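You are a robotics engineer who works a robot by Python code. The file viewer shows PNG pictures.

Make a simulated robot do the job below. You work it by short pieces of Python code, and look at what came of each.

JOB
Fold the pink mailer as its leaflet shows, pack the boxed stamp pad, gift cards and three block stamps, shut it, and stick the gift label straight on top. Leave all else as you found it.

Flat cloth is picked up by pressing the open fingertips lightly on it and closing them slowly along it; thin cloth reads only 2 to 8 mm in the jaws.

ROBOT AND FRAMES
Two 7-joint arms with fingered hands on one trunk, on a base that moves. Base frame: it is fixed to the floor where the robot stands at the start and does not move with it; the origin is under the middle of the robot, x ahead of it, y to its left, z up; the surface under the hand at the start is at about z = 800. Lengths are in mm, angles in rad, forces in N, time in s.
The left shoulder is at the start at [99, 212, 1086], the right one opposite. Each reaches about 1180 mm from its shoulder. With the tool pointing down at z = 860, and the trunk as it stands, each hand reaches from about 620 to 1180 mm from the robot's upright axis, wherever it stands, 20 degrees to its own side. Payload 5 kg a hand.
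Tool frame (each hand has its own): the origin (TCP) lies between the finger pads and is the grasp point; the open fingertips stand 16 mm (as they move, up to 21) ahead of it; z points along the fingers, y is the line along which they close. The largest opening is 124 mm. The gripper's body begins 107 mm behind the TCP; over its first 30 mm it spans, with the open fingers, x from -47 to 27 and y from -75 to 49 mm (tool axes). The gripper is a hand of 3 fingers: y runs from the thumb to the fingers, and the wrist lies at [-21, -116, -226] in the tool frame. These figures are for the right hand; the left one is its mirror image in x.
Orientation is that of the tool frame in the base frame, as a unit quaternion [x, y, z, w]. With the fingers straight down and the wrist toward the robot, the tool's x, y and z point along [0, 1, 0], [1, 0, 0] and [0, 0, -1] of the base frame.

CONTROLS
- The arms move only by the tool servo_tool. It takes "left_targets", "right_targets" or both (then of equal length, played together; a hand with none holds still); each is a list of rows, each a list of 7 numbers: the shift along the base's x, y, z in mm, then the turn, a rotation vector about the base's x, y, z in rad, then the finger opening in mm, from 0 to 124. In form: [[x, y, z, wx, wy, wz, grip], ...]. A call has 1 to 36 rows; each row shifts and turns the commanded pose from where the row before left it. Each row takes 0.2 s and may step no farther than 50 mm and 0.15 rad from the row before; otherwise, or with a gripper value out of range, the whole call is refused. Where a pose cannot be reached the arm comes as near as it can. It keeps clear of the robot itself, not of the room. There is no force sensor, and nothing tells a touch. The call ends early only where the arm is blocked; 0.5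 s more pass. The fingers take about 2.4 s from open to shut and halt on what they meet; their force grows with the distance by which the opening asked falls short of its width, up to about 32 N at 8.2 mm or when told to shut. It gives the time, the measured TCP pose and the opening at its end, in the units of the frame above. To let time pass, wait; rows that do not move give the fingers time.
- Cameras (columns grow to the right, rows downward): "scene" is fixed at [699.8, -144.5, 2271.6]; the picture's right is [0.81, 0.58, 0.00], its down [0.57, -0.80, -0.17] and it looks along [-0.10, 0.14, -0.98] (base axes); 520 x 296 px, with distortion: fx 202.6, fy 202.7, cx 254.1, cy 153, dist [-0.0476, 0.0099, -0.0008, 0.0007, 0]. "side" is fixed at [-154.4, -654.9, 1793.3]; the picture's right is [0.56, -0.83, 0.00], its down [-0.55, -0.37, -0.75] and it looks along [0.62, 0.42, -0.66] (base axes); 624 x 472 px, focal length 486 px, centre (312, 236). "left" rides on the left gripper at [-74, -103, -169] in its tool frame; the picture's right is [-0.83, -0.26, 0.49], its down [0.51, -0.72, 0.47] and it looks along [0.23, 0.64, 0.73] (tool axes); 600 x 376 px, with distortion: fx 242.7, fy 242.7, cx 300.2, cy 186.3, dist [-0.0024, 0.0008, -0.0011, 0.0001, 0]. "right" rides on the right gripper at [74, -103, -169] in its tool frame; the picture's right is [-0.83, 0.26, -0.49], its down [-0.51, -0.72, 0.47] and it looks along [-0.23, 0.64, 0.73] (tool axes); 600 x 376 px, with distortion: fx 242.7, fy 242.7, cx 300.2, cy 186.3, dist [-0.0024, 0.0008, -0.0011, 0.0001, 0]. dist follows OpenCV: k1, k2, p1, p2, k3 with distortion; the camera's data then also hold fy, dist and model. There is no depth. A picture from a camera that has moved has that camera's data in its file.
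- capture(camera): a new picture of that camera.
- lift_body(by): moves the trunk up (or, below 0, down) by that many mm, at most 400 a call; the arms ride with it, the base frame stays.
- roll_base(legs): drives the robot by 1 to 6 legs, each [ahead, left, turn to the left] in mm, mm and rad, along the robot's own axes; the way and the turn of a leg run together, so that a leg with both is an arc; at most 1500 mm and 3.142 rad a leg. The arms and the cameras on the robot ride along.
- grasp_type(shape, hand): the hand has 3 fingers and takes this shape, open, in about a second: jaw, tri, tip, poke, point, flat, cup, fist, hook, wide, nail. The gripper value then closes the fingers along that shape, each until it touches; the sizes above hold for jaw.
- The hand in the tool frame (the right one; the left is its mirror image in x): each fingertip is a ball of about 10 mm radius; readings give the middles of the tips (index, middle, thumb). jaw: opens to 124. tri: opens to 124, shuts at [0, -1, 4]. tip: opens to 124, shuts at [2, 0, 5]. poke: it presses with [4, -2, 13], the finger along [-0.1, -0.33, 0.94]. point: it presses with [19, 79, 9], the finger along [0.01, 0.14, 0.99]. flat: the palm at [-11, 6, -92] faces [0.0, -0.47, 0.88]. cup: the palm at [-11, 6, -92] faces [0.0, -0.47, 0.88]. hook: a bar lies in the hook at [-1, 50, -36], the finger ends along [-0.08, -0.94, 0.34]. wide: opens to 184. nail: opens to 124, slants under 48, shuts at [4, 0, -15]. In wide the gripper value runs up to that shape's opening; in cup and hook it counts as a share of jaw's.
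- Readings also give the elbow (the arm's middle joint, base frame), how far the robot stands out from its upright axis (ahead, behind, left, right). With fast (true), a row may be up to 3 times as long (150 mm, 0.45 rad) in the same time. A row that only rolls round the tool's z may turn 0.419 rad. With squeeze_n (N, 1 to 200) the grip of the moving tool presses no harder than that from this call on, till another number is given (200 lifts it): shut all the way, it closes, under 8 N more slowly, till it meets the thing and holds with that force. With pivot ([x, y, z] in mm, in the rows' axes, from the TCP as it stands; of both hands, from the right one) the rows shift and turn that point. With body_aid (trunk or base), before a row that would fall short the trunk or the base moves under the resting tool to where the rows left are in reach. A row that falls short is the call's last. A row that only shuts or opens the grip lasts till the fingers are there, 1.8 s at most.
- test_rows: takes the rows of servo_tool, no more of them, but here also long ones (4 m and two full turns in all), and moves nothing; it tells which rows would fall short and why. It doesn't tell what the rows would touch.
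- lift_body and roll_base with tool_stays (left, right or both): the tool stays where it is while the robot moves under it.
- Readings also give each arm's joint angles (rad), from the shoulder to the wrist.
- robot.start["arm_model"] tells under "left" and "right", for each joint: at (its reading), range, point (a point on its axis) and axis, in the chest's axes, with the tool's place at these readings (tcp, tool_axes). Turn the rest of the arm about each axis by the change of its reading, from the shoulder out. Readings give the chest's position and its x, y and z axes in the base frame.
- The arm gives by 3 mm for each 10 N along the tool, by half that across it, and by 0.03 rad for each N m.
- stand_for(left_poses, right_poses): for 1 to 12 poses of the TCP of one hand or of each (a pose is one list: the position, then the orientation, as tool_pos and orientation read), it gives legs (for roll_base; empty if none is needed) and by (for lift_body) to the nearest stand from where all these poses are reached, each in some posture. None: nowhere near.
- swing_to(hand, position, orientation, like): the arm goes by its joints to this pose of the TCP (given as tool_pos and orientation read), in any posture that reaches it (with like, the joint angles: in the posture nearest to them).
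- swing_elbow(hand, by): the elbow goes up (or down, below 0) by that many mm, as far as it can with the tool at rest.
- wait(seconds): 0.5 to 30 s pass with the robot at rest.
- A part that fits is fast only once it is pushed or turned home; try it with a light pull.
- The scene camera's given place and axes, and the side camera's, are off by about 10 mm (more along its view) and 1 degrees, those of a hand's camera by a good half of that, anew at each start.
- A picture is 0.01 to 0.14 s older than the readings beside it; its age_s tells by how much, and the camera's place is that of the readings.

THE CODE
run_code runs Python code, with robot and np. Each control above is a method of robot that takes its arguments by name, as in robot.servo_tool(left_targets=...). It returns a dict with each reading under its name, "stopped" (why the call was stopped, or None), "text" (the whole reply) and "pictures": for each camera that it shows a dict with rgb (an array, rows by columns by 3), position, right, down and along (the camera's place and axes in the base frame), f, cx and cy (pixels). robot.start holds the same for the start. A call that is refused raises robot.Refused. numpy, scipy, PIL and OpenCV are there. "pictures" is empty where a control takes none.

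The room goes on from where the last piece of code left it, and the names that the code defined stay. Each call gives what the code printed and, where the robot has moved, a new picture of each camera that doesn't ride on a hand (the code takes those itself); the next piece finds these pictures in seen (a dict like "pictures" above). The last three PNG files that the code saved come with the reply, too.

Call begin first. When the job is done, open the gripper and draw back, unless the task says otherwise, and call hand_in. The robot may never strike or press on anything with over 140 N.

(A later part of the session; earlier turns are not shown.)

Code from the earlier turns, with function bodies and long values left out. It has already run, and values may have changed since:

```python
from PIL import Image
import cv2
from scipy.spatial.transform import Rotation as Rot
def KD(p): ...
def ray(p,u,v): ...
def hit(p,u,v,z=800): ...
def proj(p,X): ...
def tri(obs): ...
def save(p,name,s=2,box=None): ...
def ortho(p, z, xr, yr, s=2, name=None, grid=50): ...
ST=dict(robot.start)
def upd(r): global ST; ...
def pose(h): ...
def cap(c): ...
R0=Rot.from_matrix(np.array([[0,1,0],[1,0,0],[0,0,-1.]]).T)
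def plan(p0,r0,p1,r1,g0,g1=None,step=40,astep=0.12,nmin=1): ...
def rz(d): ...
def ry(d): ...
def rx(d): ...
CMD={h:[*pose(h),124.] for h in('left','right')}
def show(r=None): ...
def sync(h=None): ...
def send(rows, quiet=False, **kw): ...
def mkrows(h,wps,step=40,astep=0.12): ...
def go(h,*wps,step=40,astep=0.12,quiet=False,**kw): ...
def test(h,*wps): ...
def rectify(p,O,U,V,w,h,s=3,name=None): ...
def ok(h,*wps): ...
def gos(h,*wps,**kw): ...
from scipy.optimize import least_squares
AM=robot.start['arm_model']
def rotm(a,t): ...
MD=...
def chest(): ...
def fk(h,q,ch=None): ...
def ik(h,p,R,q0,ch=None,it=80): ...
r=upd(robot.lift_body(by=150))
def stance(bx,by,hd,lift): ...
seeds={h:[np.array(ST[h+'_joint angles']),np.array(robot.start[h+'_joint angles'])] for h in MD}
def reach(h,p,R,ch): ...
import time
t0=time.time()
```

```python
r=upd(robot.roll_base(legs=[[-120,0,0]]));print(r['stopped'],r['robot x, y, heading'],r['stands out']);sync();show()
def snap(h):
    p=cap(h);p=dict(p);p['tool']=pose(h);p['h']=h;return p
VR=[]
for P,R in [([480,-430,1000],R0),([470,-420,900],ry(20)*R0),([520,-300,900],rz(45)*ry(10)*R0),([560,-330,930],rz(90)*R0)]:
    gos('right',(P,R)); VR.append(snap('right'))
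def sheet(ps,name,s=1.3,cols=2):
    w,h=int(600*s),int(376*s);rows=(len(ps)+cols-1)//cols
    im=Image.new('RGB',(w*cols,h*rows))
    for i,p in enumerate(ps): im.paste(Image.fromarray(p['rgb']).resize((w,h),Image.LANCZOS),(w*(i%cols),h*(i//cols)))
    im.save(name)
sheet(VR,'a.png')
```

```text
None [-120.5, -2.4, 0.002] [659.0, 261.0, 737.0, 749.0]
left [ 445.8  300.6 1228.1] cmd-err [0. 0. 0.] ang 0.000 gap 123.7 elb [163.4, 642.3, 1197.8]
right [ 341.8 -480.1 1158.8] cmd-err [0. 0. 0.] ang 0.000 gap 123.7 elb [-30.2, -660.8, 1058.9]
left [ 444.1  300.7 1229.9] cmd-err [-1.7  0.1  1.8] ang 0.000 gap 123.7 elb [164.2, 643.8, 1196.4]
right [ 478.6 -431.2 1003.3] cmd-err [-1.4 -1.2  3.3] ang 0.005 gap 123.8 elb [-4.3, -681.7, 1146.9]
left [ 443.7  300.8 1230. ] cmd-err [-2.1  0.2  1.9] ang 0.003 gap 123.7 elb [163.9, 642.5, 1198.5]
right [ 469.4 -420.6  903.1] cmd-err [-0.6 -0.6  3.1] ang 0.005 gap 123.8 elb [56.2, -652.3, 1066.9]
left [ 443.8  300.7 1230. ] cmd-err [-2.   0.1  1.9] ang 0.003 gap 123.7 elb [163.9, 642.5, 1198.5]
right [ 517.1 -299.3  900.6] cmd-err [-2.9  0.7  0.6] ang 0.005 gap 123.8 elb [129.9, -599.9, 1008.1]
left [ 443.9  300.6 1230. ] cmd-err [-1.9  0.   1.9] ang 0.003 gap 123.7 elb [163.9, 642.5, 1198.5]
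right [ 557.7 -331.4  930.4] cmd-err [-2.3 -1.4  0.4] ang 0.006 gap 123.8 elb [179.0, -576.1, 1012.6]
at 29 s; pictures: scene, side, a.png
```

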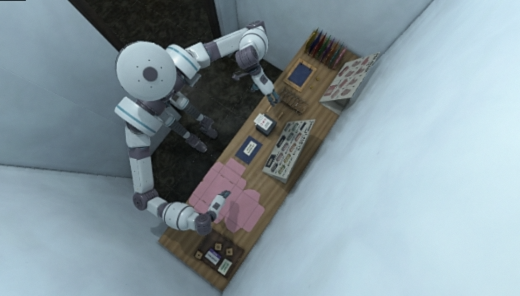

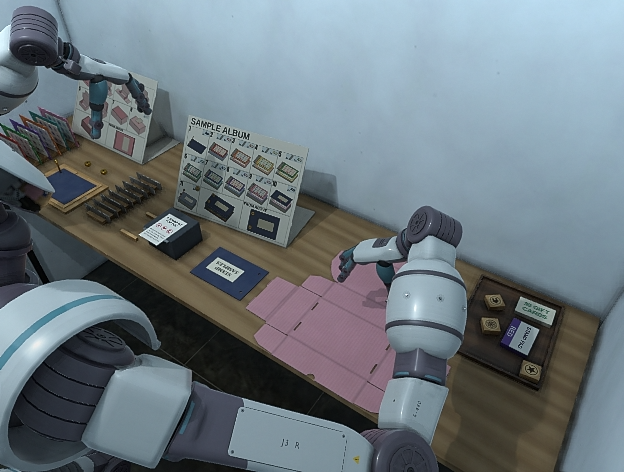

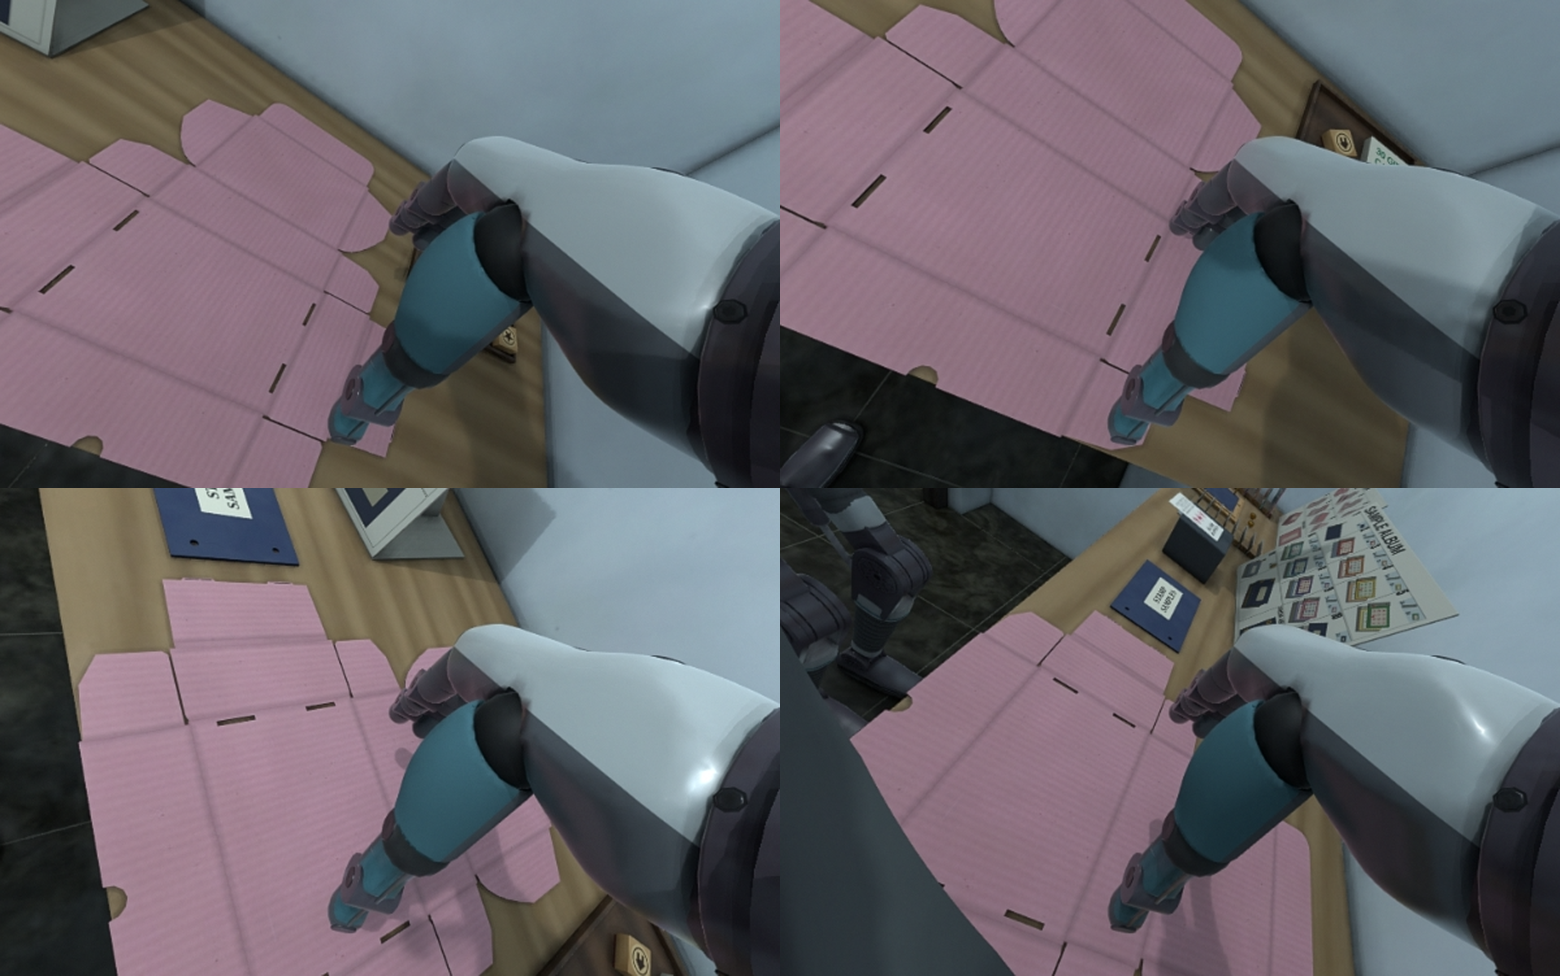

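```python
gos('right',([560,-400,960],rz(45)*ry(25)*R0));VR.append(snap('right'))
gos('right',([540,-560,1000],R0));VR.append(snap('right'))
VL=[]
gos('left',([520,100,1120],R0),([480,-120,1020],R0),quiet=True)
for P,R in [([480,-160,1000],R0),([470,-180,900],ry(20)*R0),([520,-260,900],rz(-45)*ry(10)*R0),([540,-240,930],rz(-90)*R0),([560,-180,960],rz(-45)*ry(25)*R0)]:
    gos('left',(P,R),quiet=True); VL.append(snap('left'))
show()
sheet(VL+VR[-2:-1],'a.png',1.2)
```

```text
left [ 443.9  300.8 1229.9] cmd-err [-1.9  0.2  1.8] ang 0.003 gap 123.7 elb [163.9, 642.5, 1198.5]
right [ 558.2 -398.5  960.8] cmd-err [-1.8  1.5  0.8] ang 0.003 gap 123.8 elb [189.4, -591.4, 1054.9]
left [ 444.3  300.8 1229.8] cmd-err [-1.5  0.2  1.7] ang 0.000 gap 123.7 elb [164.9, 640.6, 1196.0]
right [ 537.9 -558.4  998.3] cmd-err [-2.1  1.6 -1.7] ang 0.008 gap 123.8 elb [-6.6, -689.1, 1225.9]
left [ 559.2 -179.8  961.3] cmd-err [-0.8  0.2  1.3] ang 0.002 gap 123.7 elb [431.9, 265.6, 1208.6]
right [ 537.  -559.6  999.1] cmd-err [-3.   0.4 -0.9] ang 0.006 gap 123.8 elb [-6.6, -689.1, 1225.9]
at 44 s; pictures: scene, side, a.png
```

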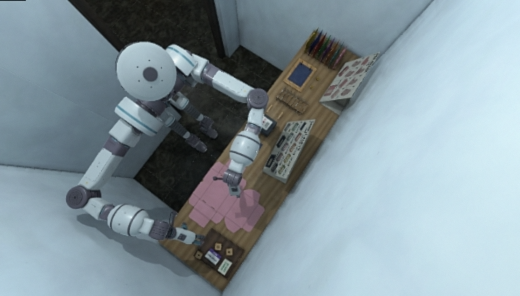

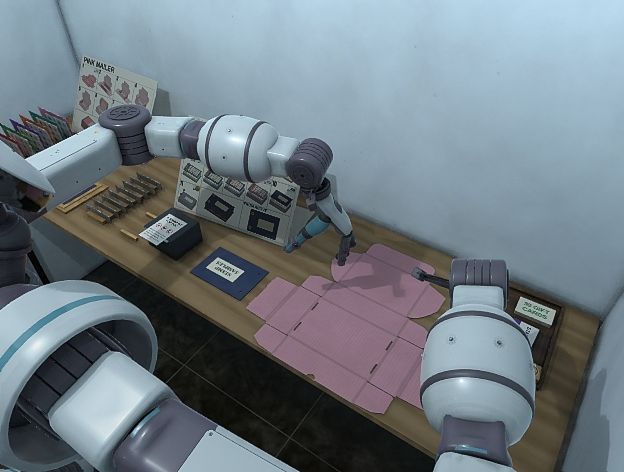

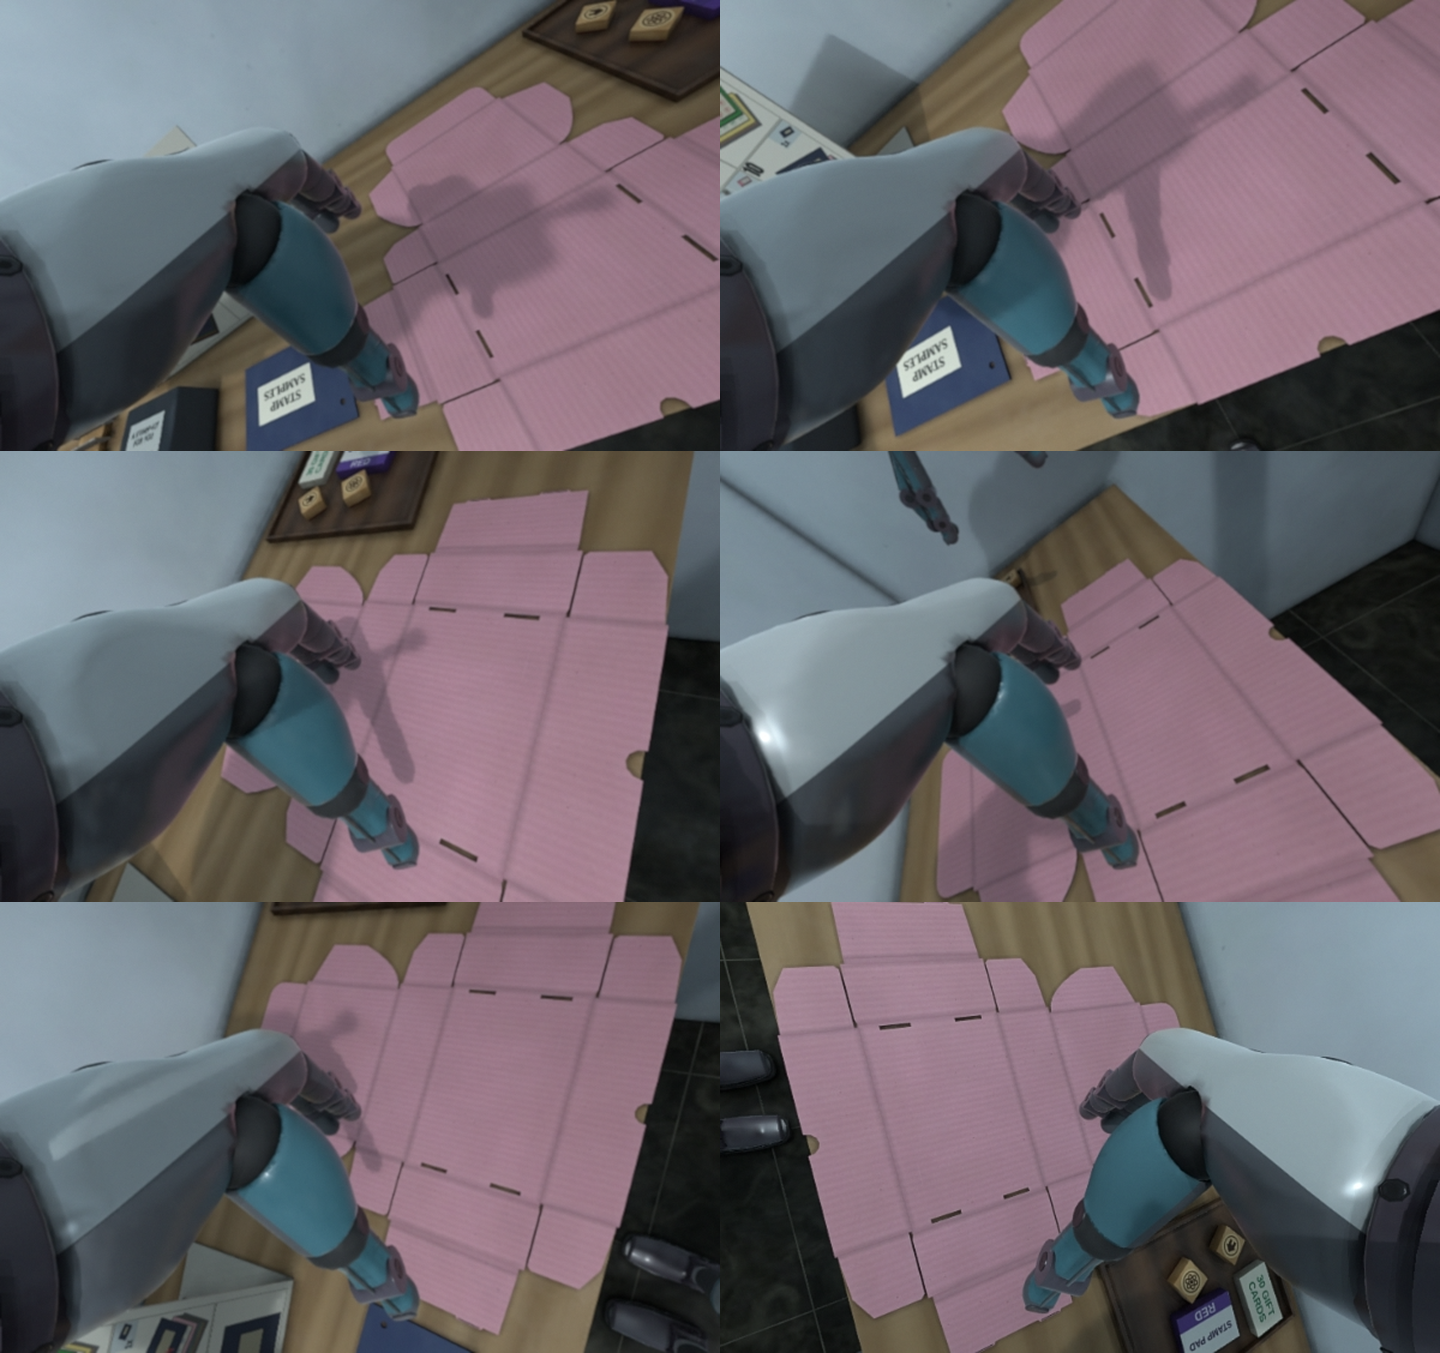

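```python
SL=np.array([[453,-191.5,801],[531,-191.5,801],[453,-409.5,801],[531,-409.5,801.]])
def findslot(p,c):
    c=c.copy()
    for rad in(22,10):
        im=ortho(p,801,(c[0]-15-rad,c[0]+15+rad),(c[1]-rad,c[1]+rad),3,None,0).astype(float)
        if (im.sum(2)==0).any(): return None
        r=im[...,0];pink=(im[...,0]>im[...,1]*1.12)&(im[...,2]>im[...,1]*1.03)
        if pink.mean()<0.8: return None
        bg=np.median(r);w=np.clip((bg-r)/bg-0.25,0,None)
        n,lab,st,ce=cv2.connectedComponentsWithStats((w>0).astype(np.uint8))
        good=[i for i in range(1,n) if 75<st[i,3]<115 and st[i,2]<35]
        if not good:return None
        i=good[0];m=(lab==i)*(w>0.3*w[lab==i].max())
        yy,xx=np.nonzero(m)
        c=np.array([c[0]+15+rad-yy.mean()/3,c[1]+rad-xx.mean()/3,801])
    return c
OBS=[]
for p in VR+VL:
    s=''
    for j in range(4):
        c=findslot(p,SL[j])
        if c is not None: OBS.append((p,j,proj(p,c)[0])); s+=' %d:%s'%(j,c[:2]-SL[j,:2])
    print(p['h'],s)
def corr(p,d):
    q=dict(p);B=np.array([p['right'],p['down'],p['along']],float).T
    U,_,Vt=np.linalg.svd(B);B=U@Vt
    q['position']=np.array(p['position'])+B@d[:3];B2=B@Rot.from_rotvec(d[3:]).as_matrix()
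    q['right'],q['down'],q['along']=B2.T;return q
def res(x):
    D={'right':x[:6],'left':x[6:12]};X=x[12:].reshape(4,3);r=[]
    for p,j,uv in OBS: r+=list((proj(corr(p,D[p['h']]),X[j])[0]-uv)/0.5)
    r+=list(x[:3]/4)+list(x[6:9]/4)+list(x[3:6]/0.008)+list(x[9:12]/0.008)+list((X[1:,2]-X[0,2])/0.2)
    return r
x0=np.r_[np.zeros(12),SL.ravel()]
s=least_squares(res,x0,x_scale=np.r_[[1,1,1,.003,.003,.003]*2,np.ones(12)])
print(np.std(res(x0)[:2*len(OBS)])*.5,np.std(s.fun[:2*len(OBS)])*.5)
print(s.x[:3],s.x[3:6]*1000,s.x[6:9],s.x[9:12]*1000);print(s.x[12:].reshape(4,3))
print('sd',np.sqrt(np.diag(np.linalg.inv(s.jac.T@s.jac)))[[0,1,2,6,7,8,12,13,14]])
CAL={'right':s.x[:6],'left':s.x[6:12]};SLf=s.x[12:].reshape(4,3)
```

```text
right  1:[-1.5  0.2] 2:[-0.7  0.9] 3:[-1.2  1. ]
right  0:[-2.5  0.3] 1:[-3.1  0.1] 2:[-2.8  2.3] 3:[-3.5  2.1]
right  0:[-6.1 -0.4] 1:[-6.9 -0.5]
right  0:[-9.  -3.7] 1:[-9.8 -3.8] 3:[-9.5 -2.7]
right  0:[-7.7 -1.8] 1:[-8.  -2.1] 2:[-7.7 -0.7] 3:[-8.3 -0.8]
right  2:[-0.7  0.6] 3:[-0.9  0.6]
left  0:[ -1.4 -11.4] 1:[ -0.1 -11.4] 3:[ -1.1 -12.1]
left  0:[ -2.5 -11.4] 1:[ -2.2 -11.3] 2:[ -2.5 -12. ] 3:[ -2.5 -12.1]
left  2:[ -7.1 -11.3] 3:[ -6.4 -11.5]
left  0:[-9.  -4.8] 1:[-8.8 -4.7] 2:[-9.  -6.1] 3:[-9.1 -6.1]
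left  0:[ -6.1 -10. ] 1:[ -6.1 -10.2] 2:[ -6.5 -11. ] 3:[ -6.8 -11.3]
5.575779732537285 0.3086533478456129
[ 7.   2.  -4.3] [-3.3  2.3  3.2] [-7.5  1.8  0.6] [-2.2  5.1  5. ]
[[ 451.  -196.   803.1]
 [ 529.2 -196.4  803.1]
 [ 449.9 -414.9  803.1]
 [ 528.  -415.1  803.1]]
sd [1.  1.1 0.9 1.  1.1 0.9 0.3 0.3 0.7]
at 44 s; pictures: none, as the robot has not moved
```

```python
def snap(h,name=None,s=2):
    p=cap(h)
    if h in CAL:p=corr(p,CAL[h])
    p=dict(p);p['h']=h
    if h in('left','right'):p['tool']=pose(h)
    if name:save(p,name,s)
    return p
CR=[corr(p,CAL['right']) for p in VR];CL=[corr(p,CAL['left']) for p in VL]
a=ortho(CL[4],803,(330,860),(-580,-30),2.6,'a.png',50)
b=ortho(CR[2],803,(330,860),(-580,-30),2.6,None,0)
c=ortho(CL[2],803,(330,860),(-580,-30),2.6,None,0)
d=ortho(CR[0],803,(330,860),(-580,-30),2.6,None,0)
a=ortho(CL[4],803,(330,860),(-580,-30),2.6,None,0)
def g(i):
    i=i.astype(float);return np.clip(i[...,2]*1.5,0,255).astype(np.uint8)
Image.fromarray(np.stack([g(b),g(a),g(d)],2)).save('b.png')
```

```text
at 44 s; pictures: a.png, b.png
```

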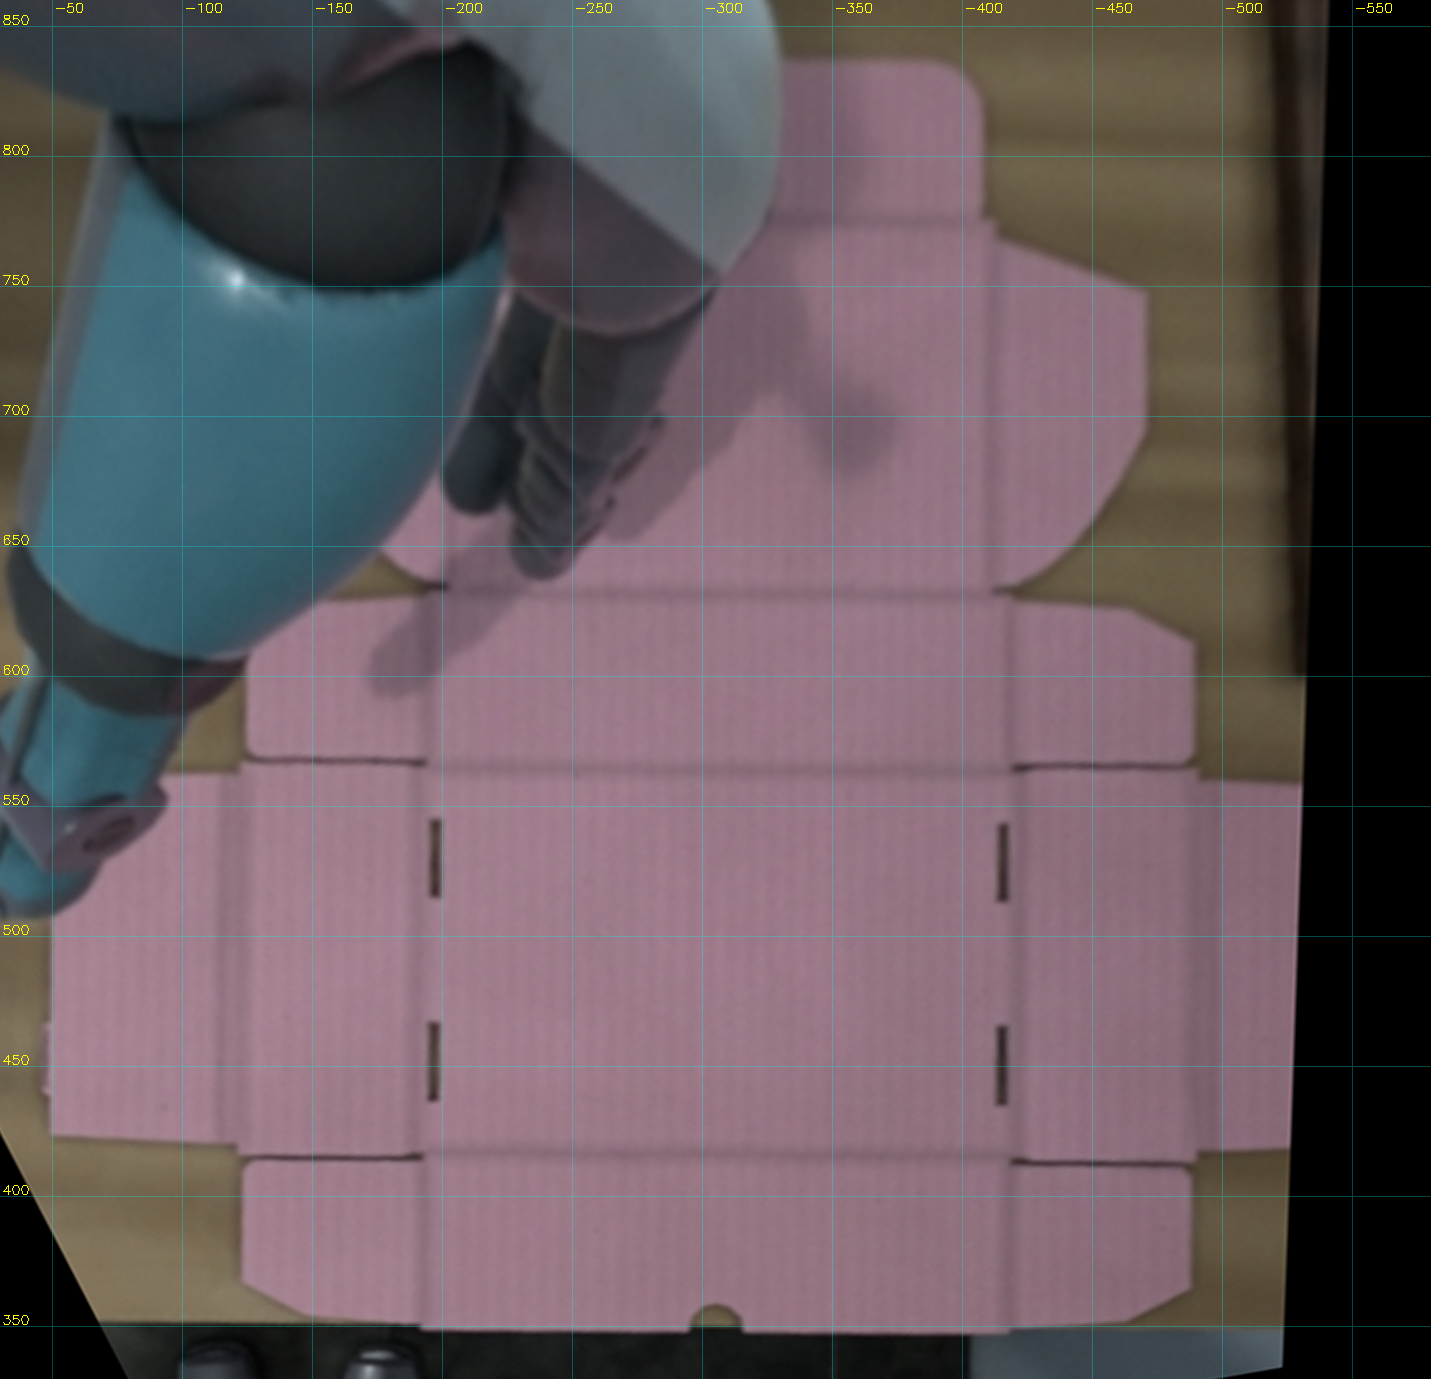

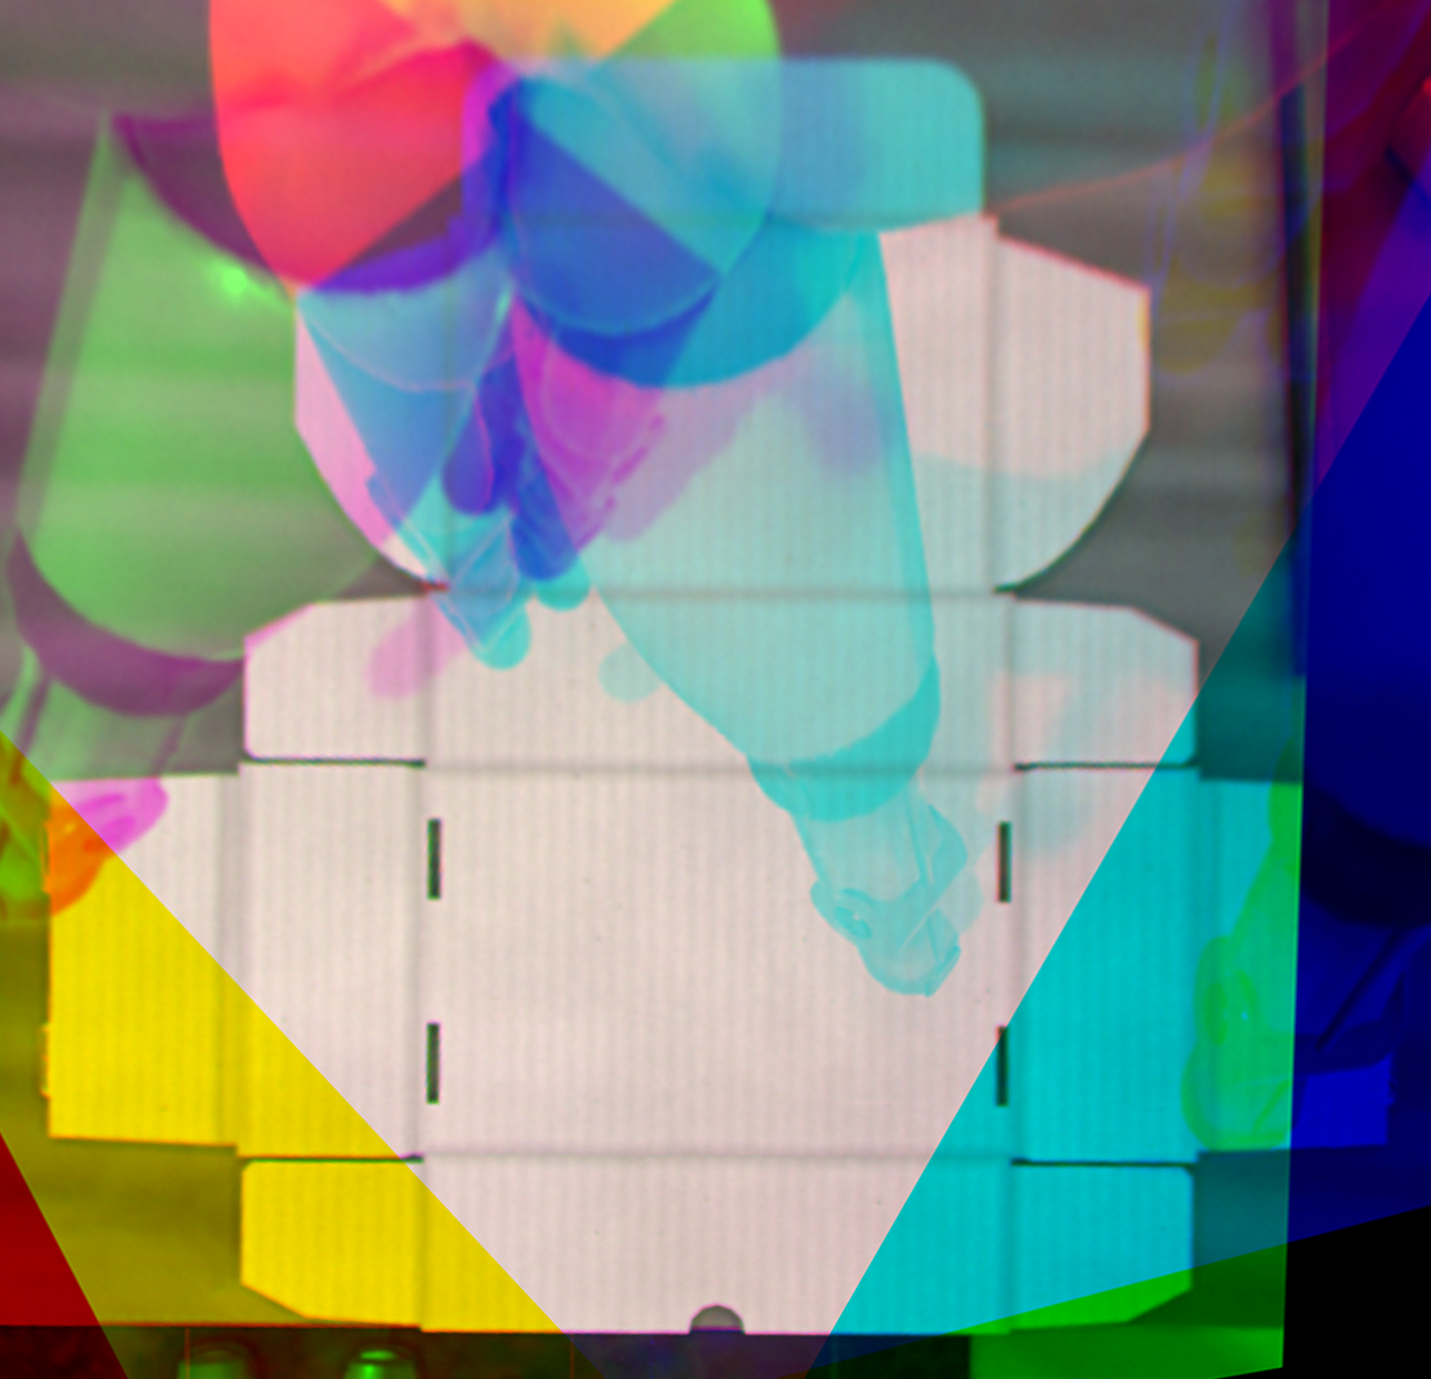

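```python
gos('left',([560,-130,1000],rz(-45)*ry(-10)*R0),quiet=True)
gos('right',([560,-400,1000],R0))
def shape(h,s):
    r=upd(robot.grasp_type(shape=s,hand=h));CMD[h][2]=184. if s=='wide' else 124.
    print(s,r[h+'_fingertips'],r[h+'_finger_gap'],r['stopped'])
def grip(h,g,**kw):
    r=send({h:[[0,0,0,0,0,0,float(g)]]},True,**kw);print('gap',r[h+'_finger_gap'],r[h+'_fingertips'])
ps=[snap('left')]
shape('right','nail');grip('right',40);ps.append(snap('left'));grip('right',10);ps.append(snap('left'))
shape('right','poke');ps.append(snap('left'))
shape('right','point');ps.append(snap('left'))
shape('right','flat');ps.append(snap('left'))
sheet(ps,'a.png',1.3)
```

```text
left [ 559.9 -128.2 1000.7] cmd-err [-0.1  1.8  0.7] ang 0.001 gap 123.7 elb [379.8, 429.2, 1173.3]
right [ 557.3 -400.1  999.8] cmd-err [-2.7 -0.1 -0.2] ang 0.007 gap 123.9 elb [91.2, -646.2, 1075.9]
nail [[1.4, 71.1, 2.8], [-13.5, -3.8, -54.0], [-0.1, -72.1, 1.9]] 115.9 None
gap 39.5 [[3.8, 30.3, -13.5], [-12.9, -4.0, -57.0], [2.1, -31.3, -16.3]]
gap 9.2 [[6.6, 14.7, -13.8], [-12.9, -4.0, -57.0], [3.1, -15.5, -15.7]]
poke [[4.6, 5.7, 4.1], [-12.4, -4.2, -53.1], [18.0, -1.1, -43.2]] 0.3 None
point [[19.5, 80.3, -0.9], [-14.2, -8.9, -66.0], [23.6, 41.4, -33.5]] 0.3 None
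flat [[16.1, 119.0, -30.7], [-15.2, 123.1, -16.1], [51.4, 68.4, -57.3]] 0.3 None
at 57 s; pictures: scene, side, a.png
```

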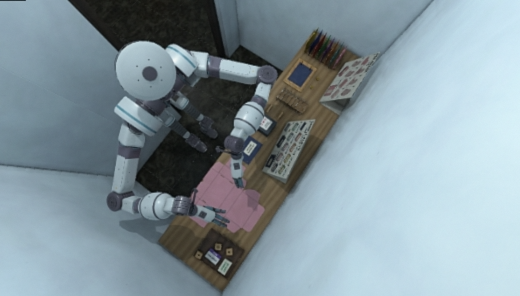

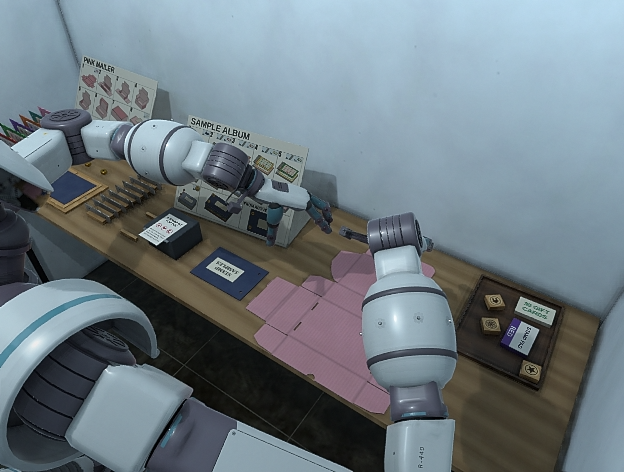

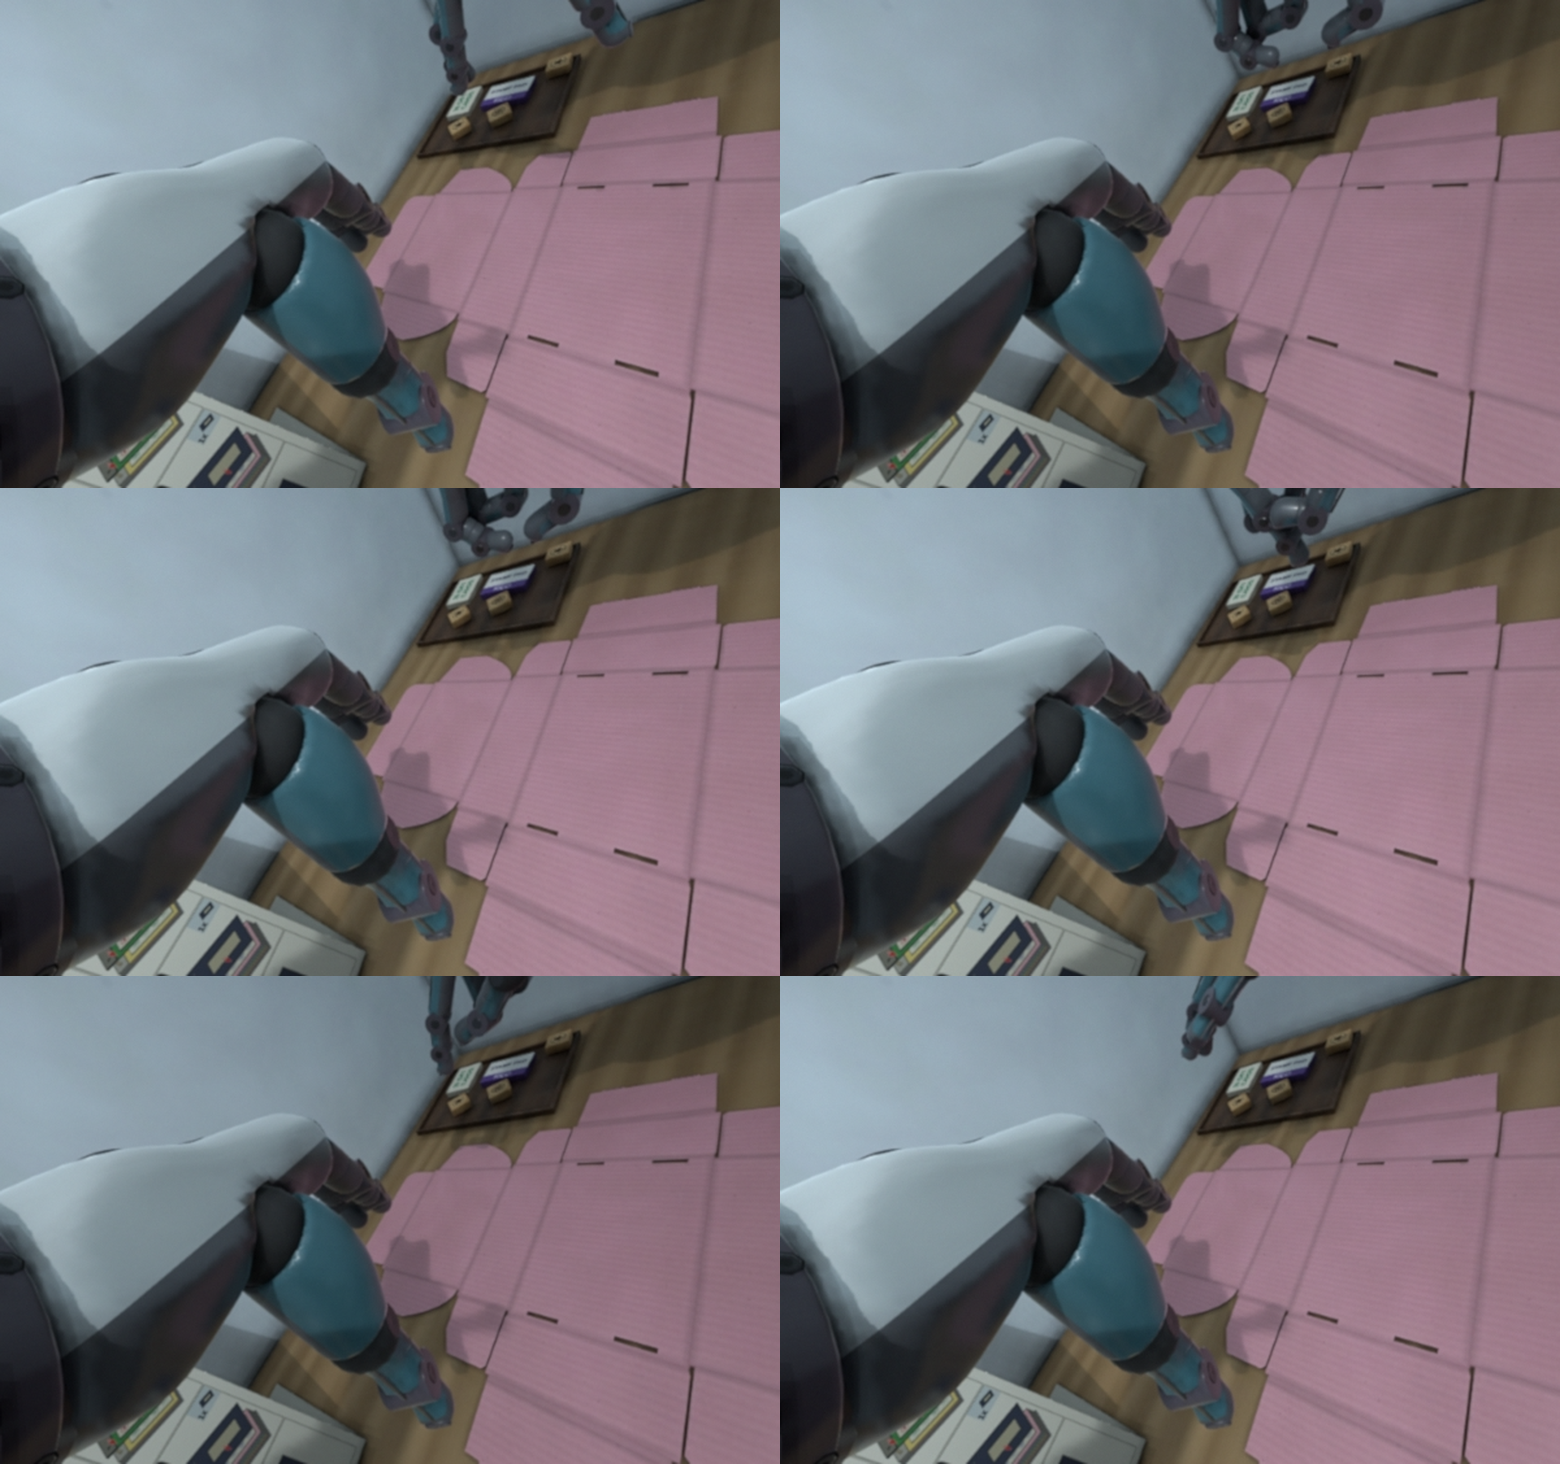

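```python
shape('right','jaw')
gos('right',([540,-400,900],R0),quiet=True)
gos('left',([600,-230,900],rz(-55)*ry(-25)*R0))
ps=[snap('left')]
shape('right','nail');grip('right',40);ps.append(snap('left'));grip('right',10);ps.append(snap('left'))
shape('right','poke');ps.append(snap('left'))
shape('right','point');ps.append(snap('left'))
shape('right','jaw');grip('right',0);ps.append(snap('left'))
def crops(ps,box,name,s=3,cols=3):
    w,h=int((box[2]-box[0])*s),int((box[3]-box[1])*s);rows=(len(ps)+cols-1)//cols
    im=Image.new('RGB',(w*cols,h*rows))
    for i,p in enumerate(ps):
        a=(255*(p['rgb']/255.)**0.7).astype(np.uint8)
        im.paste(Image.fromarray(a).crop(box).resize((w,h),Image.LANCZOS),(w*(i%cols),h*(i//cols)))
    im.save(name)
c=proj(ps[0],[530,-400,960])[0];print(c)
crops(ps,(int(c[0]-110),0,int(c[0]+110),200),'a.png',2.8)
```

```text
jaw [[8.8, 74.7, 2.0], [-16.3, 76.2, 5.5], [9.7, -62.6, 5.6]] 117.9 None
left [ 597.6 -230.2  898.3] cmd-err [-2.4 -0.2 -1.7] ang 0.006 gap 123.7 elb [380.4, 369.8, 1067.3]
right [ 537.1 -400.2  901.4] cmd-err [-2.9 -0.2  1.4] ang 0.006 gap 120.2 elb [46.7, -650.1, 1062.3]
nail [[0.8, 70.5, 3.4], [-12.7, -4.1, -54.7], [0.5, -73.0, 1.7]] 112.2 None
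gap 39.2 [[3.7, 29.6, -14.4], [-13.0, -5.5, -58.6], [2.7, -28.9, -17.6]]
gap 9.1 [[5.5, 14.7, -14.0], [-13.0, -4.0, -57.4], [4.0, -16.9, -16.2]]
poke [[2.8, 8.9, 5.5], [-12.4, -4.1, -50.7], [16.1, 0.8, -43.2]] 0.0 None
point [[19.5, 81.2, -1.0], [-13.8, -10.7, -63.5], [24.3, 40.4, -32.2]] 0.0 None
jaw [[9.5, 70.7, 3.9], [-16.2, 66.7, 4.9], [1.9, -67.1, 3.8]] 113.8 None
gap 0.0 [[8.9, 5.7, 4.2], [-14.7, 5.7, 4.8], [0.1, -8.9, 3.8]]
[395.6  54.9]
at 74 s; pictures: scene, side, a.png
```

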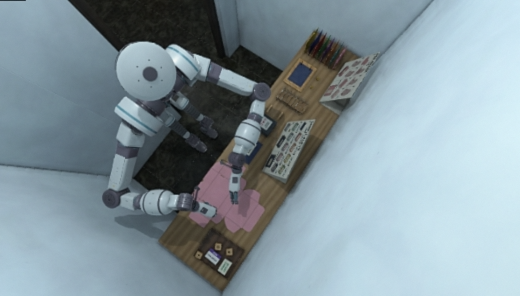

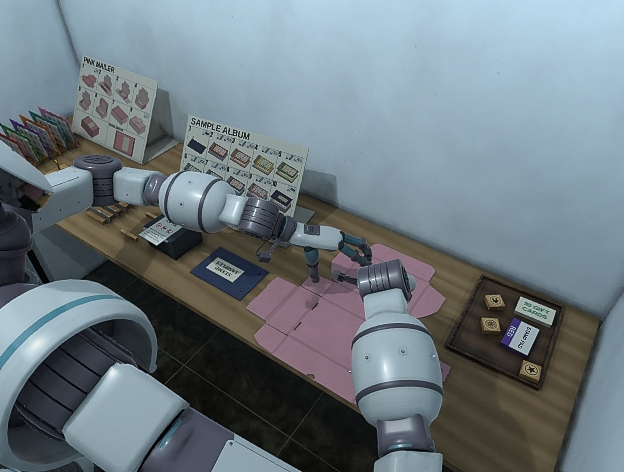

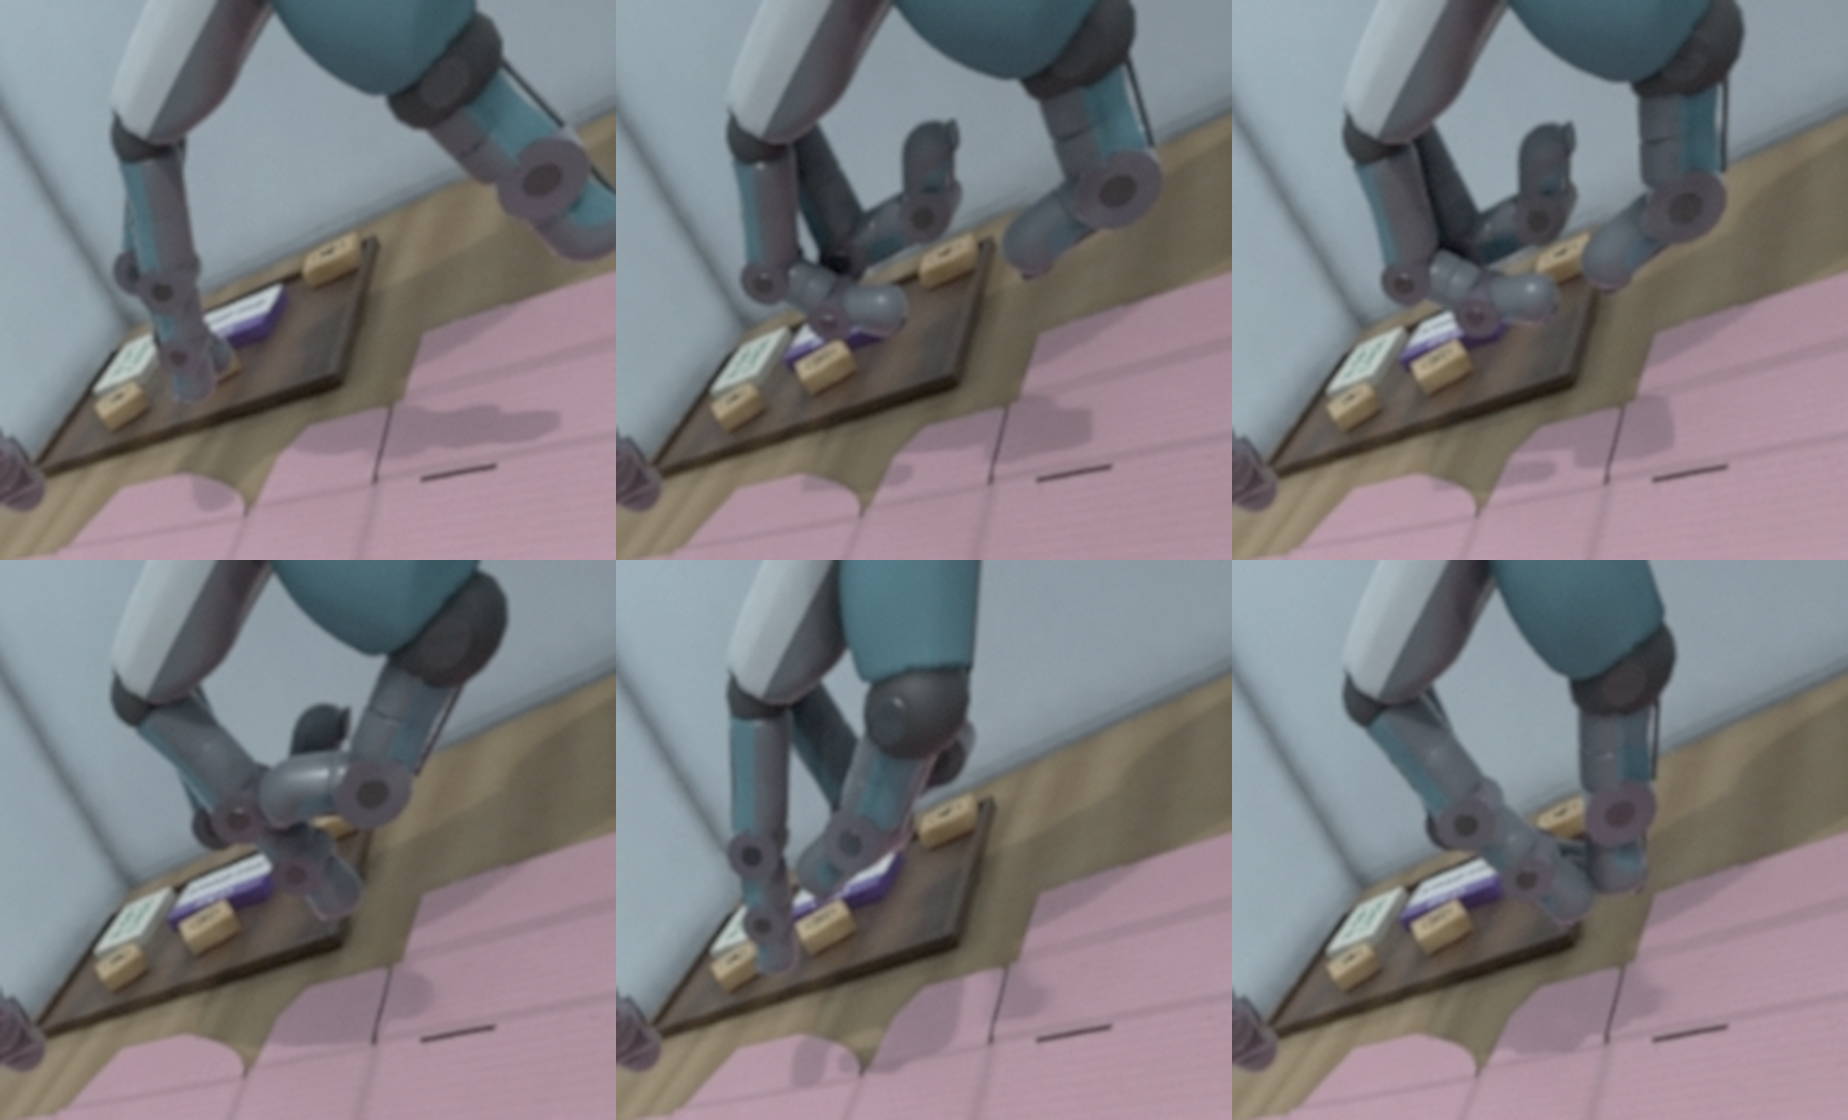

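```python
gos('right',([470,-520,960],rz(45)*R0,60),quiet=True)
RL=rz(-90)*R0
gos('left',([520,-290,870],RL,124),([520,-290,828],RL,124,15))
def tips(h):
    p,r=pose(h);return p+r.apply(np.array(ST[h+'_fingertips']))
for z in[822,819,817,815,813]:
    go('left',([520,-290,z],),quiet=True);print(z,pose('left')[0],tips('left')[:,2],ST['left_fingertips'])
p=snap('right','a.png')
```

```text
left [ 520.5 -290.6  828.4] cmd-err [ 0.5 -0.6  0.4] ang 0.004 gap 123.7 elb [434.5, 238.6, 1172.0]
right [ 467.1 -522.3  962. ] cmd-err [-2.9 -2.3  2. ] ang 0.005 gap 59.1 elb [-22.9, -687.3, 1292.8]
822 [ 520.5 -289.4  822.3] [818.3 817.6 819.6] [[-8.4, 71.6, 4.0], [15.8, 72.3, 4.6], [0.5, -72.2, 2.7]]
819 [ 520.  -287.7  819.5] [815.7 815.  816.7] [[-8.4, 71.6, 4.0], [15.8, 72.3, 4.6], [0.5, -72.2, 2.7]]
817 [ 519.9 -289.6  819.2] [815.5 814.1 816.2] [[-8.4, 71.6, 4.0], [15.0, 70.5, 5.4], [0.5, -72.2, 2.7]]
815 [ 519.9 -291.3  817.7] [814.6 813.4 814.1] [[-8.4, 71.6, 4.0], [16.0, 70.7, 5.1], [0.5, -72.2, 2.7]]
813 [ 520.  -291.   817.8] [815.1 813.8 813.8] [[-8.4, 71.6, 4.0], [15.3, 71.3, 5.3], [0.5, -72.2, 2.7]]
at 82 s; pictures: scene, side, a.png
```

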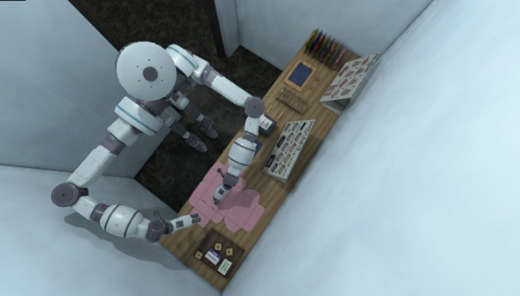

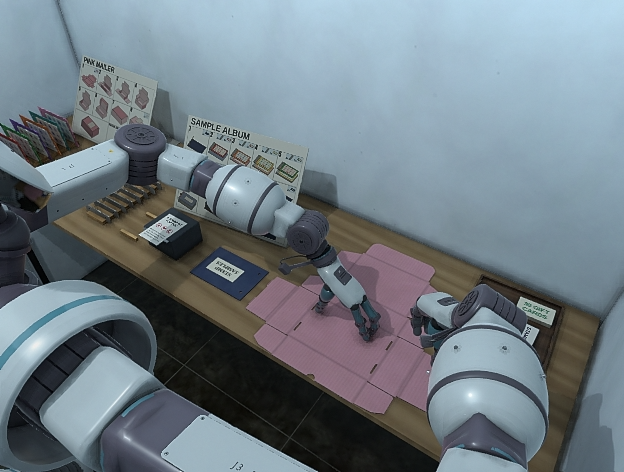

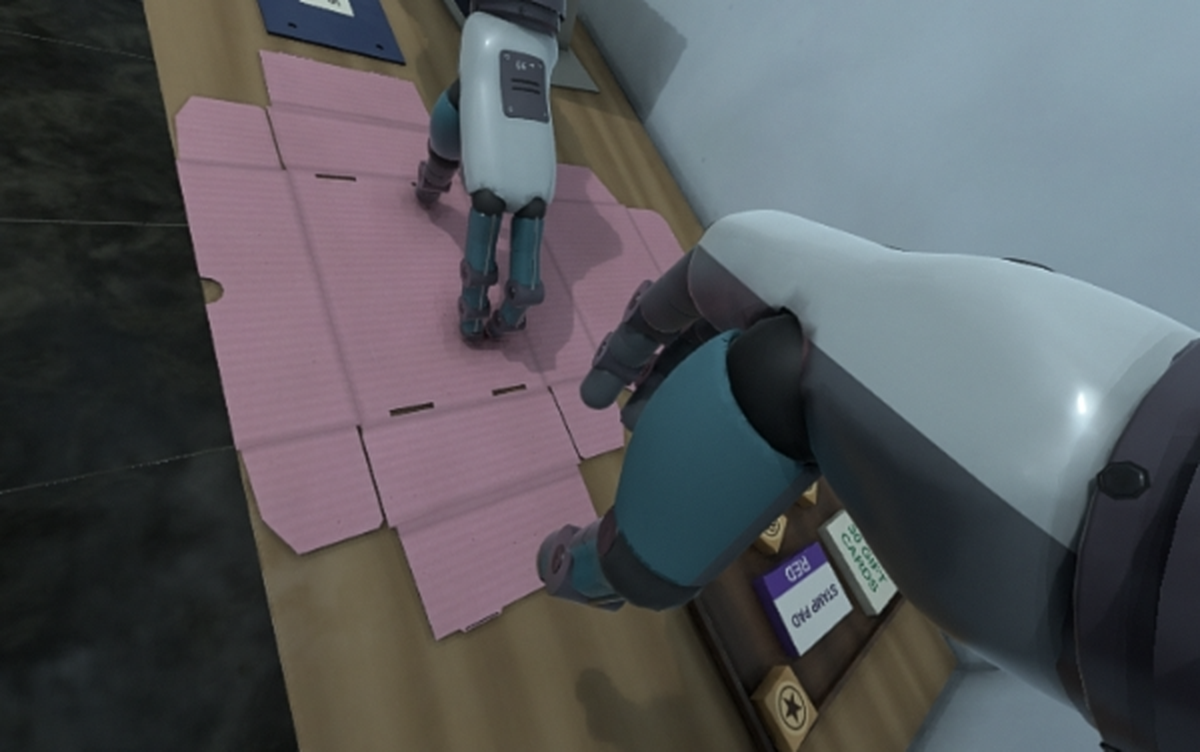

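```python
go('left',([520,-290,815.5],),quiet=True);print(pose('left')[0])
go('left',([485,-290,815.5],),step=5)
p=snap('right')
ortho(p,802.5,(290,860),(-580,-30),2,'a.png',50)
print(ST['left_fingertips'])
```

```text
[ 519.7 -291.2  817.7]
left [ 485.4 -290.   817.4] cmd-err [0.4 0.  1.9] ang 0.013 gap 124.0 elb [431.5, 244.7, 1175.8]
right [ 467.7 -519.6  961.3] cmd-err [-2.3  0.4  1.3] ang 0.005 gap 59.1 elb [-22.9, -687.3, 1292.8]
[[-8.4, 71.6, 4.0], [15.2, 72.1, 6.1], [0.5, -72.2, 2.7]]
at 85 s; pictures: scene, side, a.png
```

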